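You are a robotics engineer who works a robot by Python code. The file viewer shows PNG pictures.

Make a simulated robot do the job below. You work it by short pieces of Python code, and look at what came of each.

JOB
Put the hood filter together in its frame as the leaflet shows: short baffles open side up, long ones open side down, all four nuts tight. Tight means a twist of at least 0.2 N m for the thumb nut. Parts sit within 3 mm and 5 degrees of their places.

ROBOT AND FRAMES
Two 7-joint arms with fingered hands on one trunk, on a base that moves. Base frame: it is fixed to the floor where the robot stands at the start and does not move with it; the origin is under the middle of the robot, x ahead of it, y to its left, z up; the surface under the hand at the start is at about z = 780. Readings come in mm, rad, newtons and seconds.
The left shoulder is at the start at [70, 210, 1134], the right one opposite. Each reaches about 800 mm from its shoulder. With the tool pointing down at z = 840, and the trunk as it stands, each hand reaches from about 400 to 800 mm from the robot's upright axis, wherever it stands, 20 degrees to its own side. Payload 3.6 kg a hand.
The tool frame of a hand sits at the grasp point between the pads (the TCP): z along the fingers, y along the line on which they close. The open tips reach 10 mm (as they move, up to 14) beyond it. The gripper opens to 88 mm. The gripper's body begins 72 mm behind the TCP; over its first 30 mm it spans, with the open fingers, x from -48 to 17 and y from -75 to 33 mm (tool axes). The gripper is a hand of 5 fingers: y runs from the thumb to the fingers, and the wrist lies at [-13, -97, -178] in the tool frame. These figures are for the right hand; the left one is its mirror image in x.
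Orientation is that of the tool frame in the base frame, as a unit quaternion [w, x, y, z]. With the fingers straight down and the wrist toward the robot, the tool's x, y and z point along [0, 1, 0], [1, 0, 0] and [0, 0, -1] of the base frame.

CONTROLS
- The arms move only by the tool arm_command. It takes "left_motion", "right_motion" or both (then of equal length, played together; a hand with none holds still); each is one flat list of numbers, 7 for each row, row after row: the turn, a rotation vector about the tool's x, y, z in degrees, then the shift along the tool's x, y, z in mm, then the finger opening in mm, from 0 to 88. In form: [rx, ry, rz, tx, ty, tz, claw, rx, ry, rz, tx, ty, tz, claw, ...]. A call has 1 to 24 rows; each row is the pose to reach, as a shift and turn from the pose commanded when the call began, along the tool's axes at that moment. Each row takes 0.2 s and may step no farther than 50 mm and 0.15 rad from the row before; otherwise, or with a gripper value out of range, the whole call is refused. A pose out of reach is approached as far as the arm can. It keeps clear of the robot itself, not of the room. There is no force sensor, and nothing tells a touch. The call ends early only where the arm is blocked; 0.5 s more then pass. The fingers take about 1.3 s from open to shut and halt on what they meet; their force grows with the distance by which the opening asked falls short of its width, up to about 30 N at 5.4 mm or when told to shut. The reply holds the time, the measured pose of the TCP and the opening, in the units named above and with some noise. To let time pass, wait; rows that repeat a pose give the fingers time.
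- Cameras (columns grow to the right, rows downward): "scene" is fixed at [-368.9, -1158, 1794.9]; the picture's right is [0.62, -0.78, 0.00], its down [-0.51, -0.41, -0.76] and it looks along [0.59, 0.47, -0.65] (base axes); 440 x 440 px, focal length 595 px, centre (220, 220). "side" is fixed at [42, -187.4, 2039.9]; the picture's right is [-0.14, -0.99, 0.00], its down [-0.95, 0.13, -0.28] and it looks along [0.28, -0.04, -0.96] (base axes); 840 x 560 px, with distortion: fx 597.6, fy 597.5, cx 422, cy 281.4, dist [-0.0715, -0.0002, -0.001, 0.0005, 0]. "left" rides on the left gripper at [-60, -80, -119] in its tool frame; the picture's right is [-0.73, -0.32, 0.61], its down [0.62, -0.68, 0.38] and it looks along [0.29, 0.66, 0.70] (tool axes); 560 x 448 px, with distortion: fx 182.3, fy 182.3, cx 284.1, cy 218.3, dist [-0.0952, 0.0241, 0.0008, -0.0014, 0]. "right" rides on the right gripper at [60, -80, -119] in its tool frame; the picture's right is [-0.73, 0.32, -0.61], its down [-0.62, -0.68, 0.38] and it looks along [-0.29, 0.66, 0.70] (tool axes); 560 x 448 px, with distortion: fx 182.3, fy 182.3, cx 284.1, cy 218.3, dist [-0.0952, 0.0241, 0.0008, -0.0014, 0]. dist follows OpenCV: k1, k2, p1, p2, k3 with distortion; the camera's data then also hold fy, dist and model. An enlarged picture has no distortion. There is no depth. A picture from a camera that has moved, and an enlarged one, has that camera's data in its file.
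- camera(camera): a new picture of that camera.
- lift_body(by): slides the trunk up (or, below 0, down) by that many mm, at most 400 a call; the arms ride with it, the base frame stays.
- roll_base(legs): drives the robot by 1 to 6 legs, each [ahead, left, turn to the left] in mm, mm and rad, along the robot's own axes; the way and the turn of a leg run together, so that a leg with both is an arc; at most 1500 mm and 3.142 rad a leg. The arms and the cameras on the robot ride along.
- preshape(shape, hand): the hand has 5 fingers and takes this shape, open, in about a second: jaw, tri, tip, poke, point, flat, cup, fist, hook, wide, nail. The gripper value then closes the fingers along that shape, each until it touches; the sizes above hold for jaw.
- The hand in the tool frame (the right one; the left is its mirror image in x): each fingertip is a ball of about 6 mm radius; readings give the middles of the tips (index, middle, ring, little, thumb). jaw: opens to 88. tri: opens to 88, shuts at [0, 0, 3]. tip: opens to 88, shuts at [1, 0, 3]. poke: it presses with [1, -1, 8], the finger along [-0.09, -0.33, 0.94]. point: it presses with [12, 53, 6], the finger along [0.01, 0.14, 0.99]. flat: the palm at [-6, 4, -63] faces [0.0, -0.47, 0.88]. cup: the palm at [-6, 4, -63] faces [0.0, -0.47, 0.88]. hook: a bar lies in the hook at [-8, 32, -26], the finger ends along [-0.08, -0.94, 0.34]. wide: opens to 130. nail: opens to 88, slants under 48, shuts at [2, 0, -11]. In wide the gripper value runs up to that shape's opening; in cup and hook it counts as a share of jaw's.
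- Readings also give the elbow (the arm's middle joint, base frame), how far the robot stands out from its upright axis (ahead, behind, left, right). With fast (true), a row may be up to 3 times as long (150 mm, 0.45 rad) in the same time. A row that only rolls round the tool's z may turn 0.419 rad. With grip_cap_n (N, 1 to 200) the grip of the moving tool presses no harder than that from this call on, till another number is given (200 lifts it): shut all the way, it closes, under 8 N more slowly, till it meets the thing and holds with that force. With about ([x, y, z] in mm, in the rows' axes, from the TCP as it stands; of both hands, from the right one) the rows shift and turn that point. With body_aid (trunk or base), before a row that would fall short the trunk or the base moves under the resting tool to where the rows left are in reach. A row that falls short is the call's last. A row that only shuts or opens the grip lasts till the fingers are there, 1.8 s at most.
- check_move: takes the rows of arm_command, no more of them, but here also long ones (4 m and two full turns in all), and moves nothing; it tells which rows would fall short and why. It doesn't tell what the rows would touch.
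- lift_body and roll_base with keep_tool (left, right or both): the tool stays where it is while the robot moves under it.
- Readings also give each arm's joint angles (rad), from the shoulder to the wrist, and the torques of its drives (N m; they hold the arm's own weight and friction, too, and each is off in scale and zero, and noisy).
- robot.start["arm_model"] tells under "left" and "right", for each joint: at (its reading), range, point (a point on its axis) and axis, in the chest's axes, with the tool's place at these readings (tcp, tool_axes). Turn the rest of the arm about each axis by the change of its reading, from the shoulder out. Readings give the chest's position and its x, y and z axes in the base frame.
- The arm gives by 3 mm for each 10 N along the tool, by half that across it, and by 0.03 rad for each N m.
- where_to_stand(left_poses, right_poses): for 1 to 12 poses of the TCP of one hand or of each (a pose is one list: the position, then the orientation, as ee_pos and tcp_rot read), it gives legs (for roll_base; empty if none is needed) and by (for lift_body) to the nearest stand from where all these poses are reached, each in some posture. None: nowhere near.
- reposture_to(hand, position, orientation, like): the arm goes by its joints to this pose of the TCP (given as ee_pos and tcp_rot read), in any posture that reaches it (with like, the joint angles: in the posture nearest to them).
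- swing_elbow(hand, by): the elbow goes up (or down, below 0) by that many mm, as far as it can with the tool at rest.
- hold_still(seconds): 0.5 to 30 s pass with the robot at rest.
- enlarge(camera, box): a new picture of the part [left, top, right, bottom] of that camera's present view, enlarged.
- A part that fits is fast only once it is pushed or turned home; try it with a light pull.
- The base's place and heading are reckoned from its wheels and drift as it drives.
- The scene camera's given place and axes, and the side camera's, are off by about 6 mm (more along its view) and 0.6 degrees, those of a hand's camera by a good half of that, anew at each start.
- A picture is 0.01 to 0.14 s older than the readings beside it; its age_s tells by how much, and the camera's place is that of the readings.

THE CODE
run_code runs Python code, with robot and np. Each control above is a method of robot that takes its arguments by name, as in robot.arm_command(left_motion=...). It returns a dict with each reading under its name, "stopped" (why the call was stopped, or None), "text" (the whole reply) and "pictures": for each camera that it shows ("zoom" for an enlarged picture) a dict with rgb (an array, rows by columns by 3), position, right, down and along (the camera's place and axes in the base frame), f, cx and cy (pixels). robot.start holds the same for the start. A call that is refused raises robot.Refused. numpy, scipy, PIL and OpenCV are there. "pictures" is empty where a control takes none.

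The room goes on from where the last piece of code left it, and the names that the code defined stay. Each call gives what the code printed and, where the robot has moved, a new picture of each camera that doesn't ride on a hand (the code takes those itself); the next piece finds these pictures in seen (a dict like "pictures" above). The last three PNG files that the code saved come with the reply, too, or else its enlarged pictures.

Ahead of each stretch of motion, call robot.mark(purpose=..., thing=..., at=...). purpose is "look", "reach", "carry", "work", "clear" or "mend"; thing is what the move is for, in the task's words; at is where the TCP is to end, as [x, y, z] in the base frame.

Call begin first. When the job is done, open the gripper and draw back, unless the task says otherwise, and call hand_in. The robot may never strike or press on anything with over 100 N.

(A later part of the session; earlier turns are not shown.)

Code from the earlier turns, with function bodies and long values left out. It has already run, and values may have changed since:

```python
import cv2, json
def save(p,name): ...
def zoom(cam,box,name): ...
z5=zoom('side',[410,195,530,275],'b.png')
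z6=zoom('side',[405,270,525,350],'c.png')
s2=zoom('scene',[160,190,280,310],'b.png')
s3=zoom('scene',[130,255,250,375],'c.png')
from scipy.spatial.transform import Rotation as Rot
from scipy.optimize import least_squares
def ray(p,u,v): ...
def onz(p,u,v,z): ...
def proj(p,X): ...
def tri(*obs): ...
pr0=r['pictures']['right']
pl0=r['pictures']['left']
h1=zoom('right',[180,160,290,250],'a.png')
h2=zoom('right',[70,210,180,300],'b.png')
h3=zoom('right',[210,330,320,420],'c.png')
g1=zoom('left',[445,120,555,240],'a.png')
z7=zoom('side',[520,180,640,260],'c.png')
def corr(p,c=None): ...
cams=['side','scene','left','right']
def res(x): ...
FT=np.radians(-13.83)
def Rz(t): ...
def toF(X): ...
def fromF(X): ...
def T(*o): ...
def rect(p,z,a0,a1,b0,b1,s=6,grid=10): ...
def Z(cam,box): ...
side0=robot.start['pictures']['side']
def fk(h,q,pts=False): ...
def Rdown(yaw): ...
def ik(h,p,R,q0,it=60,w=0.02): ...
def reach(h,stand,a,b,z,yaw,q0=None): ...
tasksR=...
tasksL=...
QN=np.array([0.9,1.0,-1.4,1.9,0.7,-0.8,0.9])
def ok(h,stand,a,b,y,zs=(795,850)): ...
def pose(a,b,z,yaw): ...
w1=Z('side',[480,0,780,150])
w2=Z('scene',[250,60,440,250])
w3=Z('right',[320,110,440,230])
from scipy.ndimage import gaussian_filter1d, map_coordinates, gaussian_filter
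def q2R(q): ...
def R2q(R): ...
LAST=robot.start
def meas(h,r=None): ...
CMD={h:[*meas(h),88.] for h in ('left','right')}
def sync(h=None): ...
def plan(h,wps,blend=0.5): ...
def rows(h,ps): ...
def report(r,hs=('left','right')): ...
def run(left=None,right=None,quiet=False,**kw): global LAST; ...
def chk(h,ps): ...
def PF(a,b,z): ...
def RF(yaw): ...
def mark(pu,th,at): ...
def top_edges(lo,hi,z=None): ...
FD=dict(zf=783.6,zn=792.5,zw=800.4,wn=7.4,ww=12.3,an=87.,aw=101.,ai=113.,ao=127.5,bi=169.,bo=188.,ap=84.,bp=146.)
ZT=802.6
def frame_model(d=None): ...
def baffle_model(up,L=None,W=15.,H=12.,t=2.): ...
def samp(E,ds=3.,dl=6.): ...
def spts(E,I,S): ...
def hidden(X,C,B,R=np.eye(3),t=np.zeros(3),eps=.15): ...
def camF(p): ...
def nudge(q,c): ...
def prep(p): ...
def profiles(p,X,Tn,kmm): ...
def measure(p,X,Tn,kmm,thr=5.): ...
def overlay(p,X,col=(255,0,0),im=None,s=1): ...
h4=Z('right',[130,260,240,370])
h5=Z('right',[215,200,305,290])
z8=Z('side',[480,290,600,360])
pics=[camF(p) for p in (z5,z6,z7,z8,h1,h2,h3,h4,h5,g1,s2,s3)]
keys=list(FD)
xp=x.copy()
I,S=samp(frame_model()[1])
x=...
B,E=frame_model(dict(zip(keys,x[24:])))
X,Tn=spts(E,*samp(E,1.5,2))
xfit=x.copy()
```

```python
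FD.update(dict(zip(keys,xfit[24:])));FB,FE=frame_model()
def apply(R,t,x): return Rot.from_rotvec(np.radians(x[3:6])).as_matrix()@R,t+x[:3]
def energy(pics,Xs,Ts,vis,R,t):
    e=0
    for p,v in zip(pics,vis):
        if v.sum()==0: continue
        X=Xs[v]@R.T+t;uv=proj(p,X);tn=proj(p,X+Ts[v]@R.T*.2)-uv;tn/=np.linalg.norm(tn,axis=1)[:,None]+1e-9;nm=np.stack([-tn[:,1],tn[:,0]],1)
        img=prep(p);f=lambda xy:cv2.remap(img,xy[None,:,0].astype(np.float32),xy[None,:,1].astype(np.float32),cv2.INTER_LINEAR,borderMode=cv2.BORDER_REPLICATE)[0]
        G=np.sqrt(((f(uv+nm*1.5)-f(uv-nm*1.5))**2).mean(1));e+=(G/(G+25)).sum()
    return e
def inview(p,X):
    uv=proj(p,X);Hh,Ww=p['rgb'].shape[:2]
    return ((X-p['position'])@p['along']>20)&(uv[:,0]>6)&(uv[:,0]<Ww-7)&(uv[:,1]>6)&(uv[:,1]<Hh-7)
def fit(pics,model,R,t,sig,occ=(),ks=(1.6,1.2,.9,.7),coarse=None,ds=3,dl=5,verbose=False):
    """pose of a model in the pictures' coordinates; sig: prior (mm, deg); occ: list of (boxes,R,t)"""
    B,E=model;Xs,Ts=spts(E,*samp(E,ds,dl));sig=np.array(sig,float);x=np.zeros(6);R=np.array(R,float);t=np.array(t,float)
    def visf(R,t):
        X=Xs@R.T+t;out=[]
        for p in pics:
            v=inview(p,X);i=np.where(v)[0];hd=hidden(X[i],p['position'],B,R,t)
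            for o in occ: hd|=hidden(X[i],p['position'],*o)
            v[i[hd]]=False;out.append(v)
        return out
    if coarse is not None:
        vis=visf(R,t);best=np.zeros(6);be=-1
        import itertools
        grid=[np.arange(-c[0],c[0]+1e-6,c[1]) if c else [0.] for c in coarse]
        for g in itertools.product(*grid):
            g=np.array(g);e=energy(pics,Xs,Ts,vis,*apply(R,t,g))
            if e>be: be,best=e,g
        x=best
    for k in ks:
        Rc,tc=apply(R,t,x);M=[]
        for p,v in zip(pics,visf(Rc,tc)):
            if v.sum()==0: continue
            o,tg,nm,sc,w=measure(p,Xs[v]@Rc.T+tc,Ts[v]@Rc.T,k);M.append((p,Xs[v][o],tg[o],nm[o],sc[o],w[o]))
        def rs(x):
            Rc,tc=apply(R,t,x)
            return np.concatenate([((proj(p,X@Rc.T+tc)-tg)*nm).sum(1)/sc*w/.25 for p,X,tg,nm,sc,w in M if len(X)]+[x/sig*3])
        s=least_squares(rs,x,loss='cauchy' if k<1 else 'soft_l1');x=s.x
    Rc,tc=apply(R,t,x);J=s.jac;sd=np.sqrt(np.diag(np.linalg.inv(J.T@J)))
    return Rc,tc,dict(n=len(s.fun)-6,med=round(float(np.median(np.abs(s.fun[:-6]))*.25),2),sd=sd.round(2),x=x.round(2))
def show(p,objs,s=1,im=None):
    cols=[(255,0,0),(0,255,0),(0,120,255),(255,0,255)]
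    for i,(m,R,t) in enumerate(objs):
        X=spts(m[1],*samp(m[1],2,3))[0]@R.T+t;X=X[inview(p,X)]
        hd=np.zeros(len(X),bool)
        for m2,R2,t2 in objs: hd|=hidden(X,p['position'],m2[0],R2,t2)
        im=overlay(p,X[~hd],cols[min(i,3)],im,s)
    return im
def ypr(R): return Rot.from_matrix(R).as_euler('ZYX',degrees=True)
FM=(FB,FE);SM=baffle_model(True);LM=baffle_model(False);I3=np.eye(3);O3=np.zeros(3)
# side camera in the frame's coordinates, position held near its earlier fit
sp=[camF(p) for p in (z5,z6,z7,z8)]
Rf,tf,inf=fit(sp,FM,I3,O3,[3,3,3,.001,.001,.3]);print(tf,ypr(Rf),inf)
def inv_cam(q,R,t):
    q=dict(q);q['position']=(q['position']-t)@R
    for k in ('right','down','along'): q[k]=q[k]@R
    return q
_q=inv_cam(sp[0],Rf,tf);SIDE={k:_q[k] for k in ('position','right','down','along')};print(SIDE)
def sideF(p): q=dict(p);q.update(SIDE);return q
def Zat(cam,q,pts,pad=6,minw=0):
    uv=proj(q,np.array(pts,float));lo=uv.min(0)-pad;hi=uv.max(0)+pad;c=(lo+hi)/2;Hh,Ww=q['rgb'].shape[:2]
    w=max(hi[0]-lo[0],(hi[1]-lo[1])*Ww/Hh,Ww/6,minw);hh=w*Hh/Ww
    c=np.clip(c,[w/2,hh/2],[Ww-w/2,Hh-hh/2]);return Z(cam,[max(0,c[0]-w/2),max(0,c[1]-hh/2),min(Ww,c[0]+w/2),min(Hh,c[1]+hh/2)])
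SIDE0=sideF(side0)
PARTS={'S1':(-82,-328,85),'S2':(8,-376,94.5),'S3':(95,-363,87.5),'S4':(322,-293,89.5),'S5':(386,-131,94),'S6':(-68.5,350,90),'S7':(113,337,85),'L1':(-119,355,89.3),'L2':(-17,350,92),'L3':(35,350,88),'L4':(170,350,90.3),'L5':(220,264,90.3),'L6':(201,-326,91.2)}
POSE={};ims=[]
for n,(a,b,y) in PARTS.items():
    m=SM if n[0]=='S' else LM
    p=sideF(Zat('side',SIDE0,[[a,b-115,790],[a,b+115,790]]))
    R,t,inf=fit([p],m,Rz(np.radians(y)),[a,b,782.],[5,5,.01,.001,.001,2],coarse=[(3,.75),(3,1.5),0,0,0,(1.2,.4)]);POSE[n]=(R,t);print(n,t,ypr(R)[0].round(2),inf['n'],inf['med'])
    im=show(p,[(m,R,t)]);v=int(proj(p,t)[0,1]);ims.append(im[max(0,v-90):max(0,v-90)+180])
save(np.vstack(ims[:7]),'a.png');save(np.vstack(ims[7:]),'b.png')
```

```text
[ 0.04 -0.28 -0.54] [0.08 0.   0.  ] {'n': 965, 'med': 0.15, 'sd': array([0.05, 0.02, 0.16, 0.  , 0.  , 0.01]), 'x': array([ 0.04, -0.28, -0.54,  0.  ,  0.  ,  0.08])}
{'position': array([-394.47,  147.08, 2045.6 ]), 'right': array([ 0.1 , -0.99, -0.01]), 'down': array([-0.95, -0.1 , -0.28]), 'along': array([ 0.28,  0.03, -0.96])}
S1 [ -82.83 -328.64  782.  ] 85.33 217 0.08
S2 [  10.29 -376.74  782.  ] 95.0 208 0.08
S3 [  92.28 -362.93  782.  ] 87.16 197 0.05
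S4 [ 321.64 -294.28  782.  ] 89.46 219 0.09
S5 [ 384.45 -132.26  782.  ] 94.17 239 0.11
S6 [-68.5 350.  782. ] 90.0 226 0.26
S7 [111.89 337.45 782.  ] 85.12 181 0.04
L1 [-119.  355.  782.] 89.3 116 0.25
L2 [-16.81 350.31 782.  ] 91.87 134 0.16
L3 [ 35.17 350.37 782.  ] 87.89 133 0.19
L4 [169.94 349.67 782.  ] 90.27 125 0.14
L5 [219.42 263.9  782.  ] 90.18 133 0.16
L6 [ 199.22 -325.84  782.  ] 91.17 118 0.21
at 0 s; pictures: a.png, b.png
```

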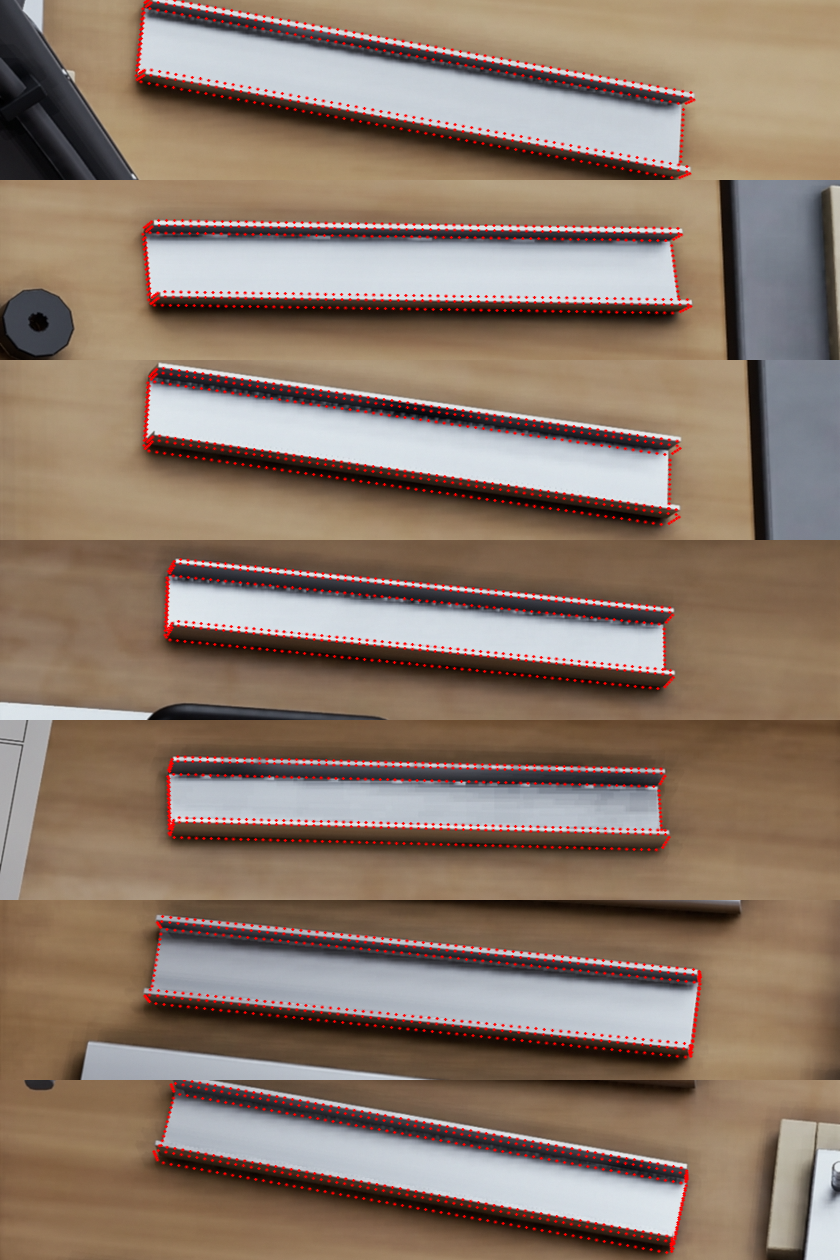

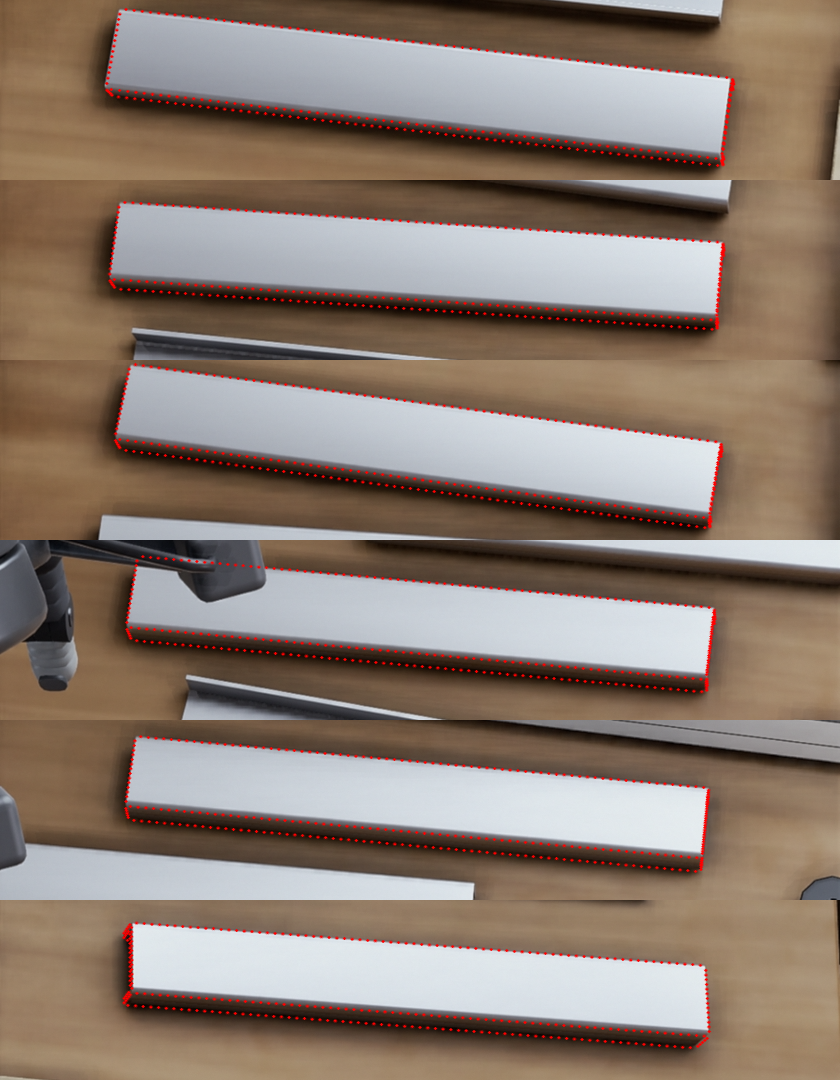

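```python
mark('reach','short baffle',PF(321.6,-294.3,797))
r=robot.roll_base(legs=[[10,-307,0]]);LAST=r;print(r['text'])
r=robot.preshape(shape='tri',hand='right');LAST=r;print(r['right_fingertips'],r['right_gripper_width'])
sync();CMD['right'][2]=88.
pr=robot.camera(camera='right')['pictures']['right'];pr['cam']='right';save(pr,'a.png')
```

```text
t: 2.9
left_ee_pos: [544.7, -346.7, 1113.2]
left_tcp_rot: [-0.002, 0.708, 0.706, 0.001]
left_gripper_width: 87.7
left_shape: jaw
left_fingertips: [[-5.4, 49.3, 1.6], [8.7, 50.3, 3.5], [23.2, 50.2, 0.2], [36.0, 48.0, -16.2], [-0.1, -50.6, 0.9]]
left_joint angles: [2.082, 0.239, -1.702, 1.585, 1.435, -1.412, 1.367]
left_joint torques: [15.51, 0.72, 6.42, -2.66, -0.59, 0.08, -0.02]
left_elbow: [347.1, -55.0, 1279.7]
right_ee_pos: [345.7, -696.1, 1047.3]
right_tcp_rot: [-0.001, 0.708, 0.706, 0.0]
right_gripper_width: 87.4
right_shape: jaw
right_fingertips: [[4.8, 48.9, 2.2], [-8.2, 50.9, 2.7], [-23.3, 50.2, -0.7], [-36.4, 47.7, -15.3], [-0.7, -50.1, 1.0]]
right_joint angles: [-1.141, 1.215, 1.621, 2.417, 1.506, -1.412, 0.497]
right_joint torques: [1.23, 3.99, 2.78, -2.63, -0.05, 0.4, -0.05]
right_elbow: [5.7, -816.1, 1103.2]
trunk travel left (down, up): [-670.0, 270.0]
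robot x, y, heading: [7.3, -310.7, -0.001]
stands out: [600.0, 267.0, 314.0, 573.0]
chest position: [11.6, -310.4, 1133.1]
chest axes: [[1.0, -0.0028, -0.0019], [0.0028, 1.0, 0.0011], [0.0019, -0.0011, 1.0]]
[[7.0, 49.0, 1.9], [-6.5, 50.0, 2.8], [-20.8, -6.5, -42.0], [-30.4, -8.1, -47.6], [-0.7, -50.1, 1.0]] 86.1
at 4 s; pictures: scene, side, a.png
```

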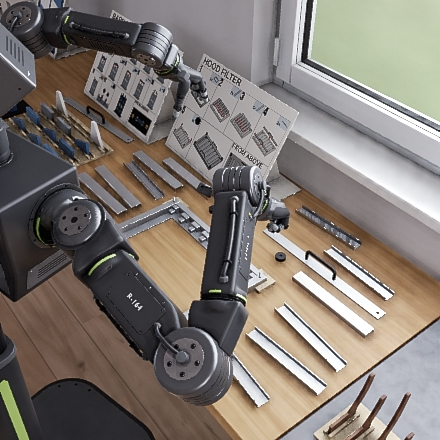

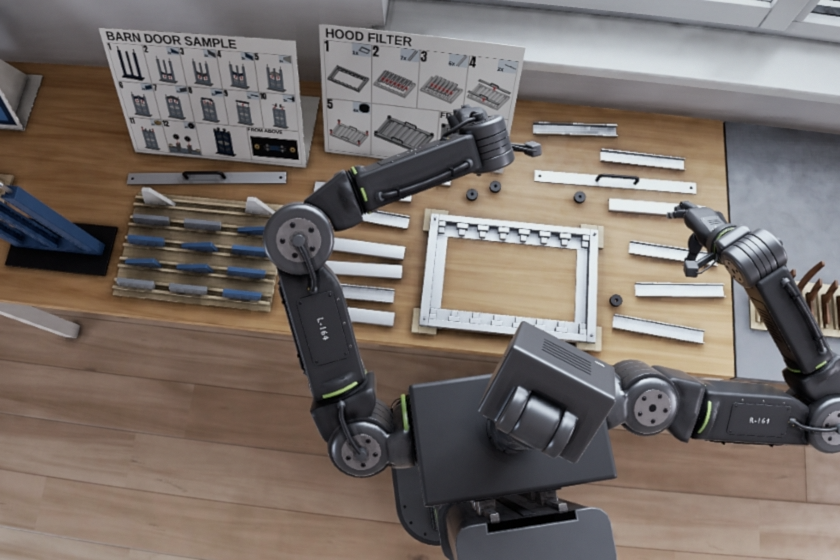

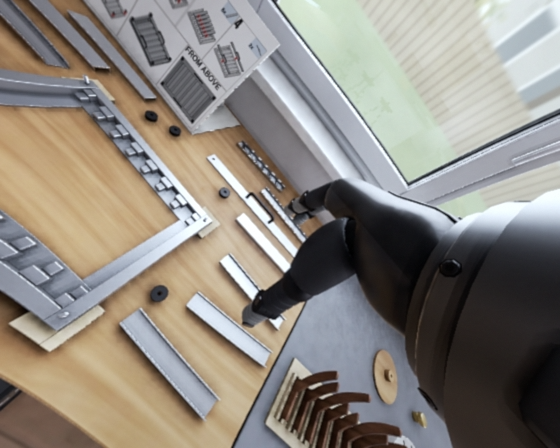

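```python
import inspect
_fit_src=None
_ls=least_squares
def least_squares(f,x,**k):
    x=np.array(x,float);x[np.abs(x)<1e-6]=0
    return _ls(f,x,**k)
def shot(h):
    global LAST
    r=robot.camera(camera=h);p=r['pictures'][h];p['cam']=h;return p
def cover(h,p,pts,w=130):
    """enlarged pictures that cover the given points (in p's coordinates)"""
    pts=np.array(pts,float);dep=(pts-p['position'])@p['along'];c=(pts-p['position'])
    ang=np.arccos(dep/np.linalg.norm(c,axis=1));uv=proj(p,pts)[ang<1.12];Hh,Ww=p['rgb'].shape[:2];hh=w*Hh/Ww
    uv=uv[(uv[:,0]>3)&(uv[:,0]<Ww-3)&(uv[:,1]>3)&(uv[:,1]<Hh-3)];out=[]
    while len(uv) and len(out)<9:
        cand=np.clip(np.r_[uv,uv+[w*.3,hh*.3],uv-[w*.3,hh*.3],uv+[w*.3,-hh*.3],uv-[w*.3,-hh*.3]],[w/2,hh/2],[Ww-w/2,Hh-hh/2])
        ins=(np.abs(uv[None]-cand[:,None])<[w/2-2,hh/2-2]).all(2);k=ins.sum(1).argmax()
        if ins[k].sum()==0:break
        c=cand[k];out.append(Z(h,[c[0]-w/2,c[1]-hh/2,c[0]+w/2,c[1]+hh/2]));uv=uv[~ins[k]]
    return out
RAILS=np.array([[a,b,797] for a in (-120,-90,90,120) for b in range(-180,181,20)],float)
def setcam(p,q):
    p=dict(p)
    for k in ('position','right','down','along'): p[k]=q[k]
    return p
pr=shot('right');q=camF(pr);zs=[setcam(z,q) for z in cover('right',q,RAILS,150)]
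Rf,tf,inf=fit([q],FM,I3,O3,[8,8,4,.4,.4,1],coarse=[(8,2),(8,2),0,0,0,(1,.5)],ks=(3,2));print(tf,ypr(Rf),inf)
Rf,tf,inf=fit(zs,FM,Rf,tf,[8,8,4,.4,.4,1],ks=(2.5,1.6,1.2,.9));print(len(zs),tf,ypr(Rf),inf)
save(np.hstack([show(z,[(FM,Rf,tf)]) for z in zs[:2]]),'a.png')
pl=shot('left');ql=camF(pl);zl=[setcam(z,ql) for z in cover('left',ql,RAILS,150)]
Rl,tl,inf=fit(zl,FM,Rf,tf,[8,8,4,.4,.4,1],coarse=[(4,1),(4,1),0,0,0,0],ks=(2.5,1.6,1.2,.9));print(len(zl),tl,ypr(Rl),inf)
save(np.hstack([show(z,[(FM,Rl,tl)]) for z in zl[:2]]),'b.png')
zb2=sideF(Z('side',[120,130,300,235]));save(zb2,'c.png')
```

```text
[ 1.94 -5.73  0.49] [ 0.01  0.01 -0.2 ] {'n': 794, 'med': 0.42, 'sd': array([0.83, 0.31, 0.11, 0.02, 0.06, 0.01]), 'x': array([ 1.94, -5.73,  0.49, -0.2 ,  0.01,  0.01])}
4 [ 5.09 -3.73  0.02] [ 0.07 -0.26 -0.04] {'n': 1217, 'med': 0.2, 'sd': array([0.76, 0.22, 0.09, 0.02, 0.06, 0.01]), 'x': array([ 3.15,  1.99, -0.47,  0.15, -0.26,  0.06])}
3 [-1.32 -2.7   1.44] [0.   0.23 0.01] {'n': 761, 'med': 0.19, 'sd': array([0.74, 0.8 , 0.09, 0.06, 0.05, 0.01]), 'x': array([-6.41,  1.04,  1.43,  0.06,  0.49, -0.07])}
at 4 s; pictures: a.png, b.png, c.png
```

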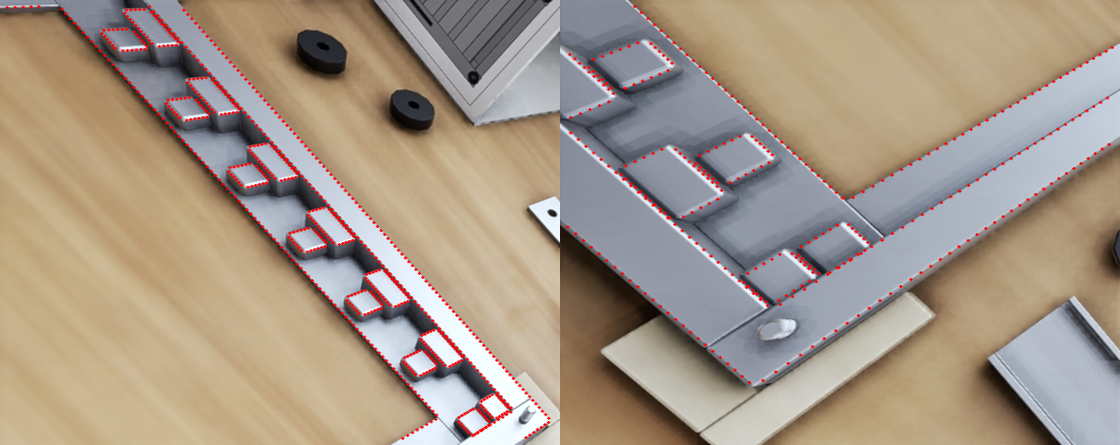

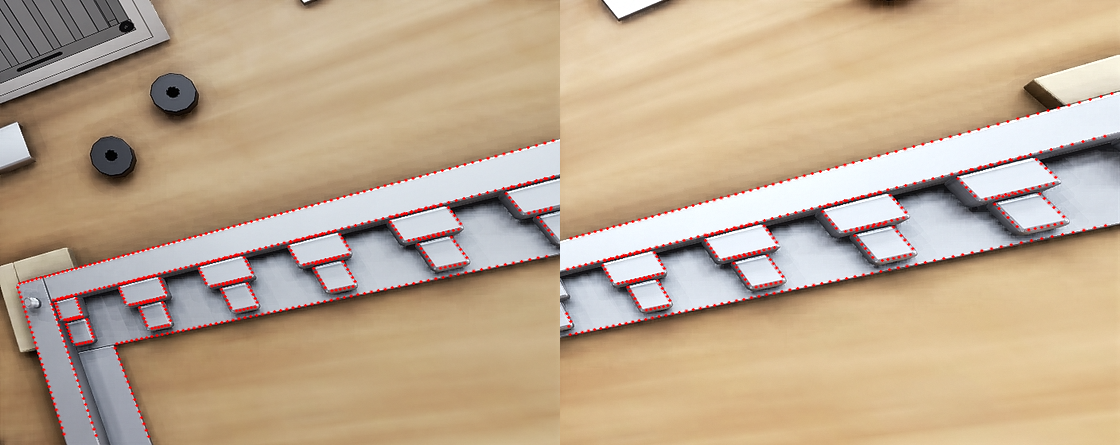

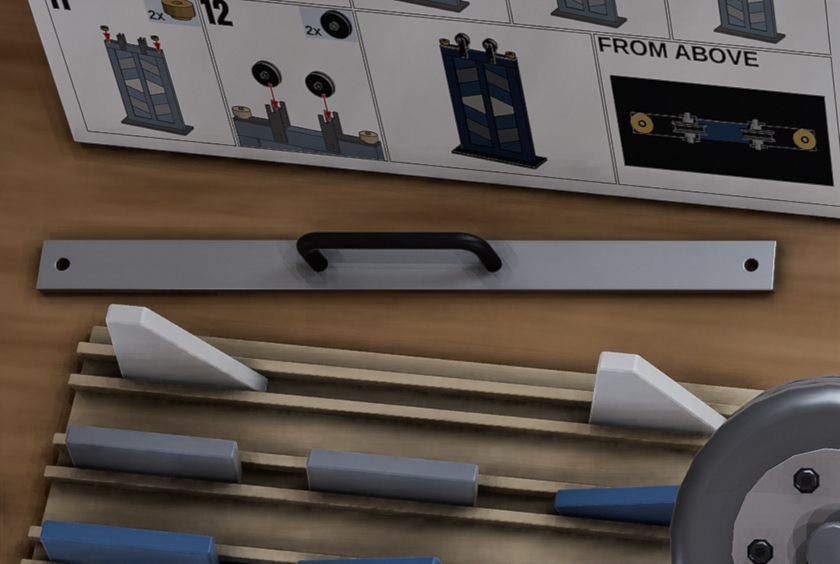

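```python
_fit=fit
def fit(pics,model,R,t,sig,**k):
    B,E=model;c=(B[:,0].min(0)+B[:,1].max(0))/2
    R2,t2,inf=_fit(pics,(B-c,E-c),R,np.array(t,float)+R@c,sig,**k)
    return R2,t2-R2@c,inf
FC=fromF([1.7,-3.0,0])[:2];FT+=np.radians(.03)
POSE['S3'][1][0]+=2;POSE['S7'][1][0]+=1.8
def pickpose(n,z):
    R,t=POSE[n];return PF(t[0],t[1],z),RF(ypr(R)[0]-90)
p,R=pickpose('S4',835);pR=plan('right',[(p+[0,0,40],R,44,40),(p,R,44,25)]);chk('right',pR)
p,R=pickpose('S7',900);pL=plan('left',[(p,R,40,36)]);chk('left',pL)
```

```text
right 11 right hand would fall short: row 11 (row 11: joint 1 at its end (1 is at the shoulder); short by 10.0 mm and 0.0 rad; another posture of the arm reaches the last pose; with body_aid the robot looks for a place from which the rows are in reach)
right fingertips at the last pose, as now bent (base frame): [[680.0, -791.0, 833.0], [678.0, -805.0, 832.0], [620.0, -805.0, 877.0], [615.0, -814.0, 882.0], [582.0, -774.0, 834.0]]
left 9 every row is in reach
left fingertips at the last pose, as now bent (base frame): [[624.0, -144.0, 898.0], [629.0, -131.0, 897.0], [634.0, -117.0, 900.0], [636.0, -104.0, 916.0], [532.0, -107.0, 899.0]]
at 4 s; pictures: scene, side
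```

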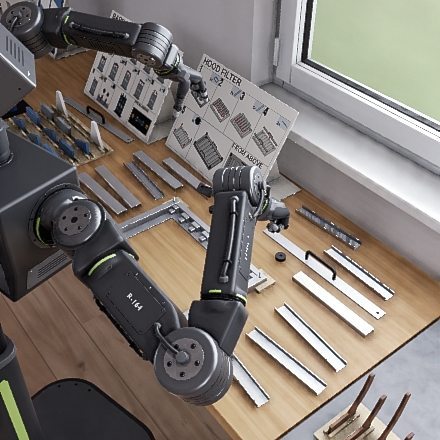

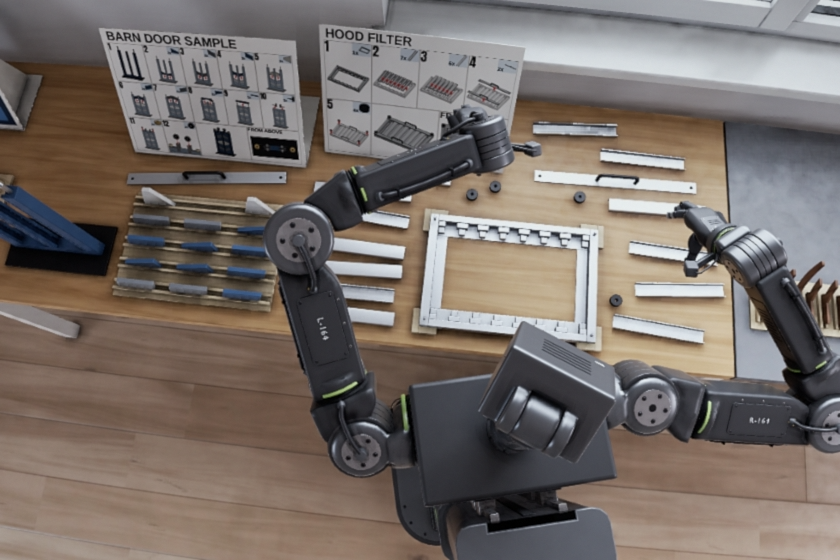

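```python
def chest(r=None):
    r=r or LAST;A=np.array(r['chest axes']).T;U,_,Vt=np.linalg.svd(A);return np.array(r['chest position']),U@Vt
def ikb(h,p,R,q0=QN):
    c,A=chest();return ik(h,A.T@(p-c),A.T@R,q0)
p,R=pickpose('S4',890);q1,e,mg,el=ikb('right',p,R);print(q1,e,mg,el)
q0=np.array(LAST['right_joint angles']);c,A=chest()
for s in np.linspace(0,1,11):
    x,Rq,P,_=fk('right',q0+(q1-q0)*s,True);print(round(s,1),toF(c+A@x),(A@Rq)[:,2],'elbow',toF(c+A@P[3]),'wrist',toF(c+A@P[5]))
```

```text
[ 1.28  1.08 -1.33  1.2   1.18 -0.91  0.45] 2.6602324408305416e-13 0.5065303660172279 [ 233.1  -465.2   -41.34]
0.0 [  19.33 -272.32 1046.15] [ 0.  0. -1.] elbow [-280.18 -472.94 1101.33] wrist [ -71.98 -307.64 1223.86]
0.1 [  49.77 -281.42 1029.68] [ 0.03  0.14 -0.99] elbow [-269.62 -468.9  1075.07] wrist [ -42.35 -335.27 1202.25]
0.2 [  81.2  -284.32 1007.27] [ 0.05  0.25 -0.97] elbow [-253.08 -462.39 1051.5 ] wrist [ -10.55 -353.88 1174.33]
0.3 [ 113.2  -279.75  981.04] [ 0.05  0.34 -0.94] elbow [-231.31 -453.6  1032.33] wrist [  23.33 -361.53 1143.53]
0.4 [ 145.03 -268.47  953.5 ] [ 0.05  0.4  -0.92] elbow [-205.48 -442.94 1019.06] wrist [  58.35 -358.29 1113.45]
0.5 [ 175.95 -253.35  926.98] [ 0.03  0.42 -0.9 ] elbow [-177.12 -430.96 1012.76] wrist [  93.03 -346.29 1087.14]
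0.6 [ 205.63 -239.    903.52] [ 0.01  0.41 -0.91] elbow [-147.97 -418.37 1014.06] wrist [ 125.86 -329.33 1066.74]
0.7 [ 234.46 -231.    885.11] [-0.01  0.36 -0.93] elbow [-119.84 -405.91 1023.09] wrist [ 155.79 -312.2  1053.58]
0.8 [ 263.32 -234.89  874.27] [-0.02  0.28 -0.96] elbow [ -94.51 -394.37 1039.45] wrist [ 182.39 -299.9  1048.59]
0.9 [ 292.73 -255.12  874.46] [-0.02  0.15 -0.99] elbow [ -73.57 -384.47 1062.34] wrist [ 205.54 -296.78 1052.86]
1.0 [ 321.64 -294.28  890.  ] [-0. -0. -1.] elbow [ -58.4  -376.84 1090.57] wrist [ 224.69 -305.95 1067.85]
at 4 s; pictures: none, as the robot has not moved
```

```python
p,R=pickpose('S4',890)
mark('reach','short baffle',pickpose('S4',797)[0])
r=robot.reposture_to(hand='right',position=p.tolist(),orientation=R2q(R),like=q1.tolist());LAST=r;CMD['right']=[p,R,88.];report(r,['right'])
r=robot.preshape(shape='tri',hand='left');LAST=r;CMD['left'][2]=88.
p,R=pickpose('S4',828);pR=plan('right',[(p,R,42,9)])
p,R=pickpose('S7',900);pL=plan('left',[(p,R,40,36)])
r=run(left=pL,right=pR)
print(r['right_fingertips'],r['left_fingertips'],r['chest position'])
pr=shot('right');save(pr,'a.png');save(Z('right',[200,160,360,300]),'b.png')
```

```text
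right t 8.7 F [ 321.32 -295.85  889.3 ] err [-0.68 -1.44 -0.7 ] [-0.05  0.25 -0.04] w 86.1 q [ 1.29  1.09 -1.35  1.22  1.18 -0.91  0.47]
left t 12.8 F [111.71 337.85 900.4 ] err [-1.82  0.86  0.4 ] [-0.25 -0.04  0.13] w 38.6 q [ 1.89  0.85 -2.17  1.82  1.16 -0.68  0.91]
right t 12.8 F [ 320.7  -294.15  827.8 ] err [-0.88  0.36 -0.2 ] [-0.05  0.25 -0.04] w 41.5 q [ 1.18  1.04 -1.37  1.14  1.16 -0.78  0.49]
[[7.7, 26.9, 2.8], [-6.7, 27.4, 4.7], [-21.5, -6.8, -45.8], [-31.1, -7.2, -51.4], [-0.3, -27.9, 3.5]] [[-6.5, 26.3, 2.6], [6.7, 26.7, 3.1], [21.2, -6.4, -45.9], [31.7, -7.0, -52.0], [-0.5, -25.8, 2.3]] [12.2, -311.2, 1132.9]
at 13 s; pictures: scene, side, a.png, b.png
```

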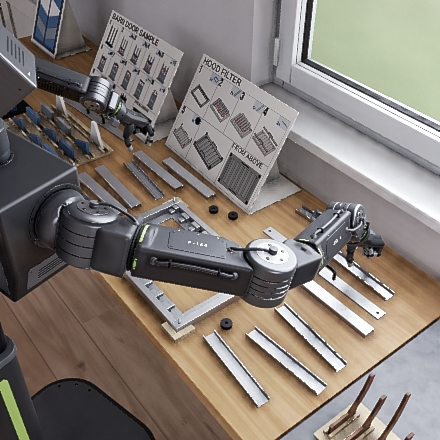

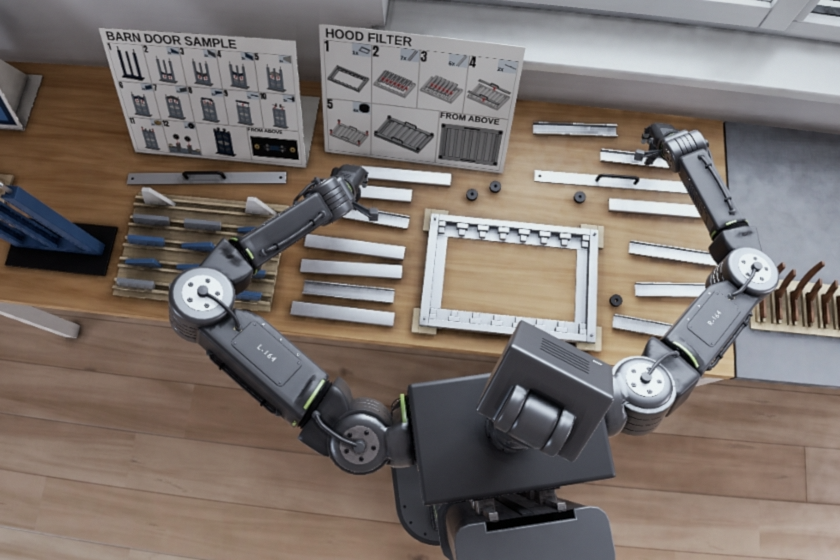

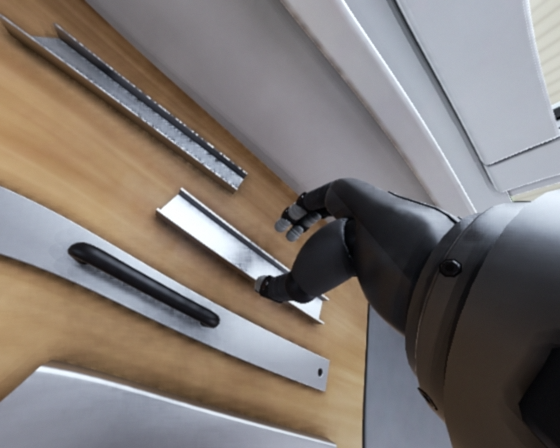

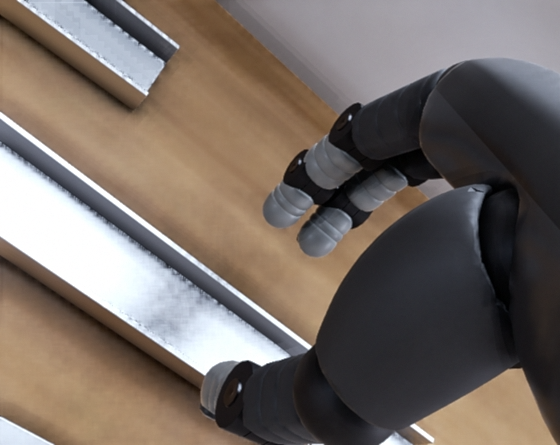

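```python
sc1=Z('scene',[325,195,399,269]);sc2=Z('scene',[95,85,169,159])
save(np.hstack([cv2.resize(np.asarray(s_['rgb']),None,fx=1.5,fy=1.5,interpolation=cv2.INTER_CUBIC) for s_ in (sc1,sc2)]),'a.png')
def toT(p,h,r=None):
    """camera in the tool frame (nominal mount plus calibration)"""
    P,R=meas(h,r);q=corr(p);q['position']=(q['position']-P)@R
    for k in ('right','down','along'): q[k]=q[k]@R
    return q
zt=Z('right',[240,195,333,310]);q=toT(zt,'right');print(q['position'],q['right'],q['down'],q['along'])
im=cv2.resize(np.asarray(zt['rgb']),None,fx=2,fy=2,interpolation=cv2.INTER_CUBIC)
for tp in np.array(LAST['right_fingertips'])[[0,1,4]]:
    u,v=proj(q,tp)[0];rr=6*q['f']/np.linalg.norm(tp-q['position']);cv2.circle(im,(int(u*2),int(v*2)),int(rr*2),(255,0,0),1)
save(im,'b.png')
def lookpart(h,n,m=None):
    m=m or (SM if n[0]=='S' else LM);R0,t0=POSE[n];q=camF(shot(h));L=m[0][:,1,0].max()
    zs=[setcam(z,q) for z in cover(h,q,np.array([[x,y,6] for x in np.linspace(-L-6,L+6,15) for y in (-20,20)])@R0.T+t0,120)]
    R,t,inf=fit(zs,m,R0,t0,[4,4,3,.3,.3,1],coarse=[(3,1),(3,1.5),(2,1),0,0,0]);print(n,'seen',t,ypr(R),'d',t-t0,inf['n'],inf['med'],inf['sd'])
    return R,t,[show(z,[(m,R,t)]) for z in zs]
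def tile(ims,n=2):
    ims=list(ims)
    while len(ims)%n: ims.append(np.zeros_like(ims[0]))
    return np.vstack([np.hstack(ims[i:i+n]) for i in range(0,len(ims),n)])
R,t,ims=lookpart('right','S4');save(tile(ims),'c.png')
```

```text
[  61.26  -76.43 -118.25] [-0.73  0.32 -0.61] [-0.62 -0.68  0.39] [-0.29  0.66  0.7 ]
S4 seen [ 322.25 -294.67  779.81] [89.56  0.03  0.42] d [ 0.61 -0.39 -2.19] 224 0.06 [0.08 0.08 0.14 0.1  0.17 0.05]
at 13 s; pictures: a.png, b.png, c.png
```

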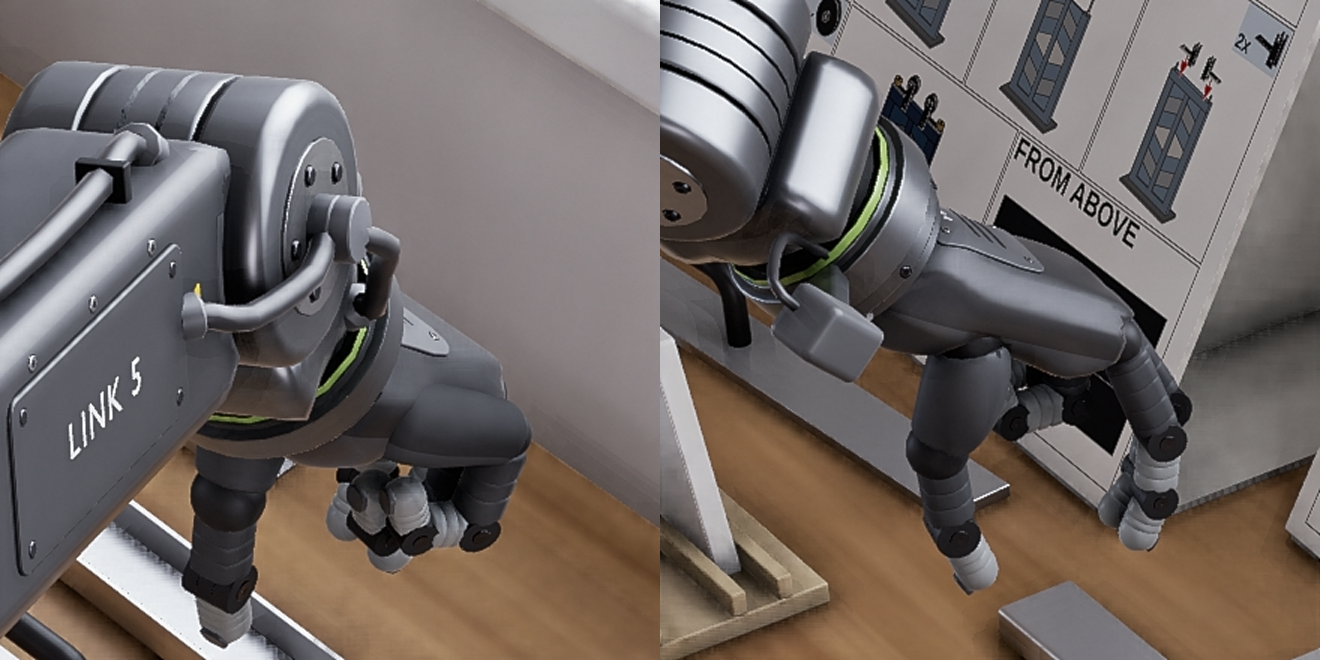

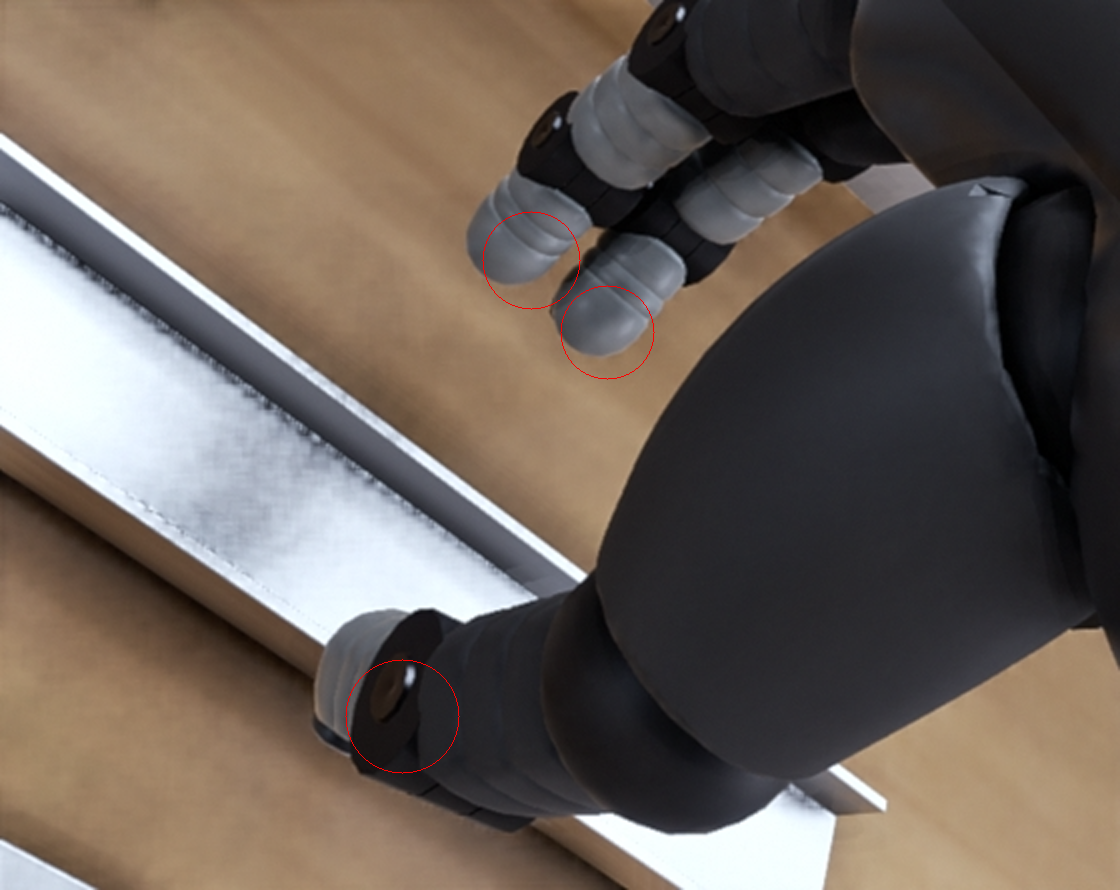

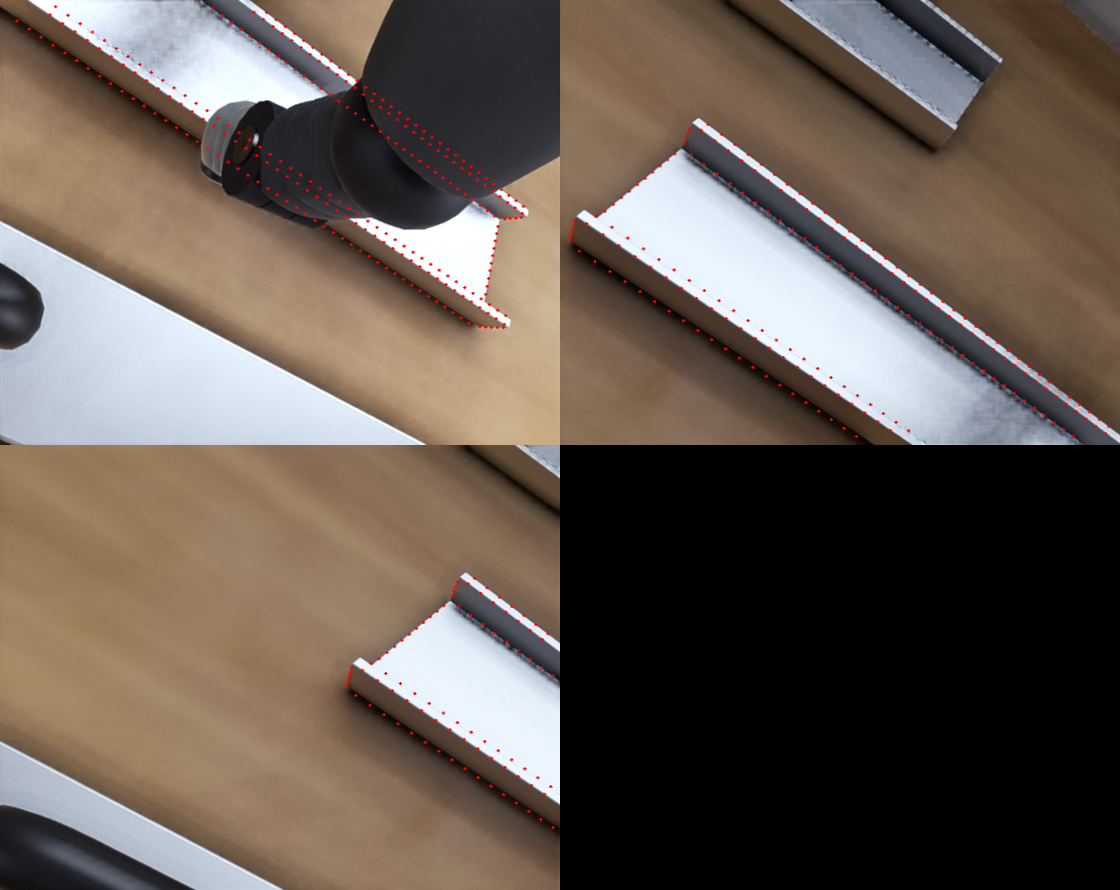

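```python
for h in ('right','left'):
    A=[]
    for i in range(6):
        r=robot.camera(camera=h);p=r['pictures'][h];A.append(np.r_[p['position'],np.array(p['along'])*1000,np.array(p['right'])*1000])
    print(h,r.keys());print(np.array(A))
print(CMD['right'][0],LAST['right_ee_pos'],CMD['left'][0],LAST['left_ee_pos'])
E_=[]
for i in range(3):
    r=robot.check_move(right_motion=[0,0,0,0,0,0,42]);print({k:v for k,v in r.items() if k not in('pictures',)})
```

```text
right dict_keys(['stopped', 'text', 'taken', 'pictures'])
[[ 571.6 -707.1  946.6  561.7 -444.7 -697.6  136.6 -781.9  608.4]
 [ 571.6 -707.1  946.6  561.7 -444.7 -697.6  136.6 -781.9  608.4]
 [ 571.6 -707.1  946.6  561.7 -444.7 -697.6  136.6 -781.9  608.4]
 [ 571.6 -707.1  946.6  561.7 -444.7 -697.6  136.6 -781.9  608.4]
 [ 571.6 -707.1  946.6  561.7 -444.7 -697.6  136.6 -781.9  608.4]
 [ 571.6 -707.1  946.6  561.7 -444.7 -697.6  136.6 -781.9  608.4]]
left dict_keys(['stopped', 'text', 'taken', 'pictures'])
[[ 484.8 -152.8 1018.8  715.9   62.  -695.5 -536.4 -589.  -604.5]
 [ 484.8 -152.8 1018.8  715.9   62.  -695.5 -536.4 -589.  -604.5]
 [ 484.8 -152.8 1018.8  715.9   62.  -695.5 -536.4 -589.  -604.5]
 [ 484.8 -152.8 1018.8  715.9   62.  -695.5 -536.4 -589.  -604.5]
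 [ 484.8 -152.8 1018.8  715.9   62.  -695.5 -536.4 -589.  -604.5]
 [ 484.8 -152.8 1018.8  715.9   62.  -695.5 -536.4 -589.  -604.5]]
[ 632.08 -787.16  828.  ] [631.2, -786.8, 827.8] [ 580.82 -124.06  900.  ] [579.0, -123.2, 900.4]
{'stopped': None, 'text': 'every row is in reach\nright fingertips at the last pose, as now bent (base frame): [[660.0, -787.0, 825.0], [656.0, -801.0, 824.0], [621.0, -806.0, 874.0], [618.0, -815.0, 880.0], [605.0, -780.0, 825.0]]', 'every row is in reach': '', 'right fingertips at the last pose, as now bent (base frame)': [[660.0, -787.0, 825.0], [656.0, -801.0, 824.0], [621.0, -806.0, 874.0], [618.0, -815.0, 880.0], [605.0, -780.0, 825.0]]}
{'stopped': None, 'text': 'every row is in reach\nright fingertips at the last pose, as now bent (base frame): [[660.0, -787.0, 825.0], [656.0, -801.0, 824.0], [621.0, -806.0, 874.0], [618.0, -815.0, 880.0], [605.0, -780.0, 825.0]]', 'every row is in reach': '', 'right fingertips at the last pose, as now bent (base frame)': [[660.0, -787.0, 825.0], [656.0, -801.0, 824.0], [621.0, -806.0, 874.0], [618.0, -815.0, 880.0], [605.0, -780.0, 825.0]]}
{'stopped': None, 'text': 'every row is in reach\nright fingertips at the last pose, as now bent (base frame): [[660.0, -787.0, 825.0], [656.0, -801.0, 824.0], [621.0, -806.0, 874.0], [618.0, -815.0, 880.0], [605.0, -780.0, 825.0]]', 'every row is in reach': '', 'right fingertips at the last pose, as now bent (base frame)': [[660.0, -787.0, 825.0], [656.0, -801.0, 824.0], [621.0, -806.0, 874.0], [618.0, -815.0, 880.0], [605.0, -780.0, 825.0]]}
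at 13 s; pictures: scene, side
```

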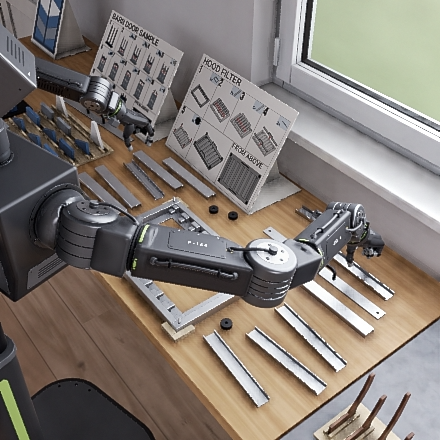

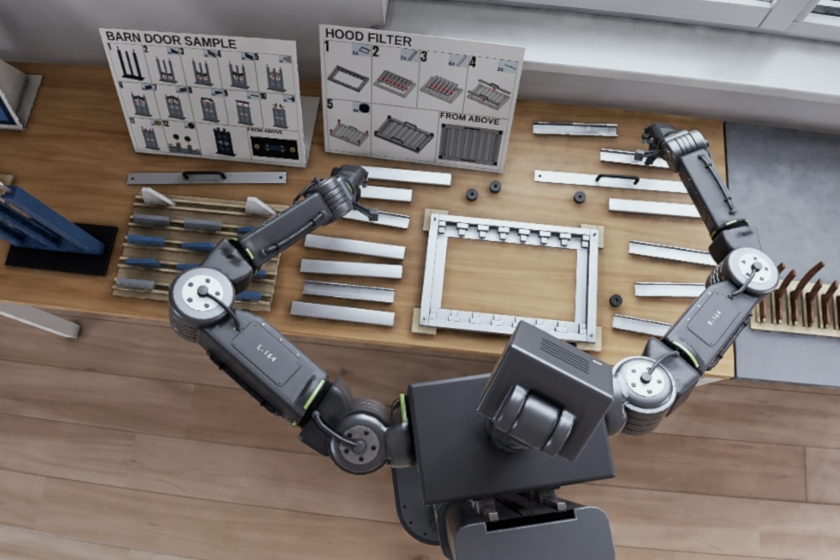

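```python
def Rc(p): 
    U,_,Vt=np.linalg.svd(np.stack([p['right'],p['down'],p['along']],1));return U@Vt
Mx=np.diag([-1.,1,1])
Ms=[meas('right',robot.start)[1].T@Rc(pr0),Mx@meas('left',robot.start)[1].T@Rc(pl0)@Mx,meas('right')[1].T@Rc(shot('right')),Mx@meas('left')[1].T@Rc(shot('left'))@Mx]
Rm=Rot.from_matrix(Ms).mean().as_matrix();print([np.degrees(Rot.from_matrix(m@Rm.T).as_rotvec()) for m in Ms])
MOUNT={'right':(Rm,np.array([60.,-80,-119])),'left':(Mx@Rm@Mx,np.array([-60.,-80,-119]))}
def act(h,p=None):
    p=p or shot(h);R=Rc(p)@MOUNT[h][0].T;return np.array(p['position'])-R@MOUNT[h][1],R
def resync(h,quiet=False):
    p,R=act(h)
    if not quiet: print(h,'actual F',toF(p),'off',(p-CMD[h][0])@Rz(FT),np.degrees(Rot.from_matrix(R@CMD[h][1].T).as_rotvec())@Rz(FT))
    CMD[h][0],CMD[h][1]=p,R
def toT(p,h):
    P,R=act(h);q=corr(p);q['position']=(q['position']-P)@R
    for k in ('right','down','along'): q[k]=q[k]@R
    return q
resync('right');resync('left')
R,t,ims=lookpart('right','S4')
p,Rt=PF(t[0],t[1],t[2]+12.2),RF(ypr(R)[0]-90)
mark('reach','short baffle',p)
ps=plan('right',[(p,Rt,40,12)]);ps+=[(p,Rt,40),(p,Rt,22)]
r=run(right=ps);print(r['right_fingertips']);resync('right')
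save(Z('right',[215,195,335,300]),'a.png');save(shot('right'),'b.png')
```

```text
[array([-0.06, -0.06, -0.01]), array([0.06, 0.14, 0.04]), array([ 0.02, -0.11, -0.06]), array([-0.02,  0.03,  0.03])]
right actual F [ 322.73 -292.14  827.48] off [ 1.09  2.14 -0.52] [-0.22  0.25  0.02]
left actual F [112.21 339.29 899.73] off [-1.48  1.84 -0.27] [-0.27 -0.12  0.16]
S4 seen [ 322.22 -294.68  779.84] [89.58  0.01  0.45] d [ 0.58 -0.4  -2.16] 215 0.06 [0.07 0.08 0.14 0.09 0.17 0.05]
right t 15.3 F [ 321.05 -296.01  792.1 ] err [-1.45 -1.02  0.06] [ 0.3  -0.2  -0.16] w 22.2 q [ 1.11  1.   -1.36  1.07  1.16 -0.69  0.48]
[[6.7, 17.8, 2.9], [-7.2, 17.7, 3.4], [-20.2, -6.8, -49.7], [-29.9, -7.4, -56.4], [0.8, -18.2, 1.7]]
right actual F [ 321.9  -295.87  789.79] off [-0.32 -1.19 -2.25] [ 0.39  0.07 -0.15]
at 15 s; pictures: scene, side, a.png, b.png
```

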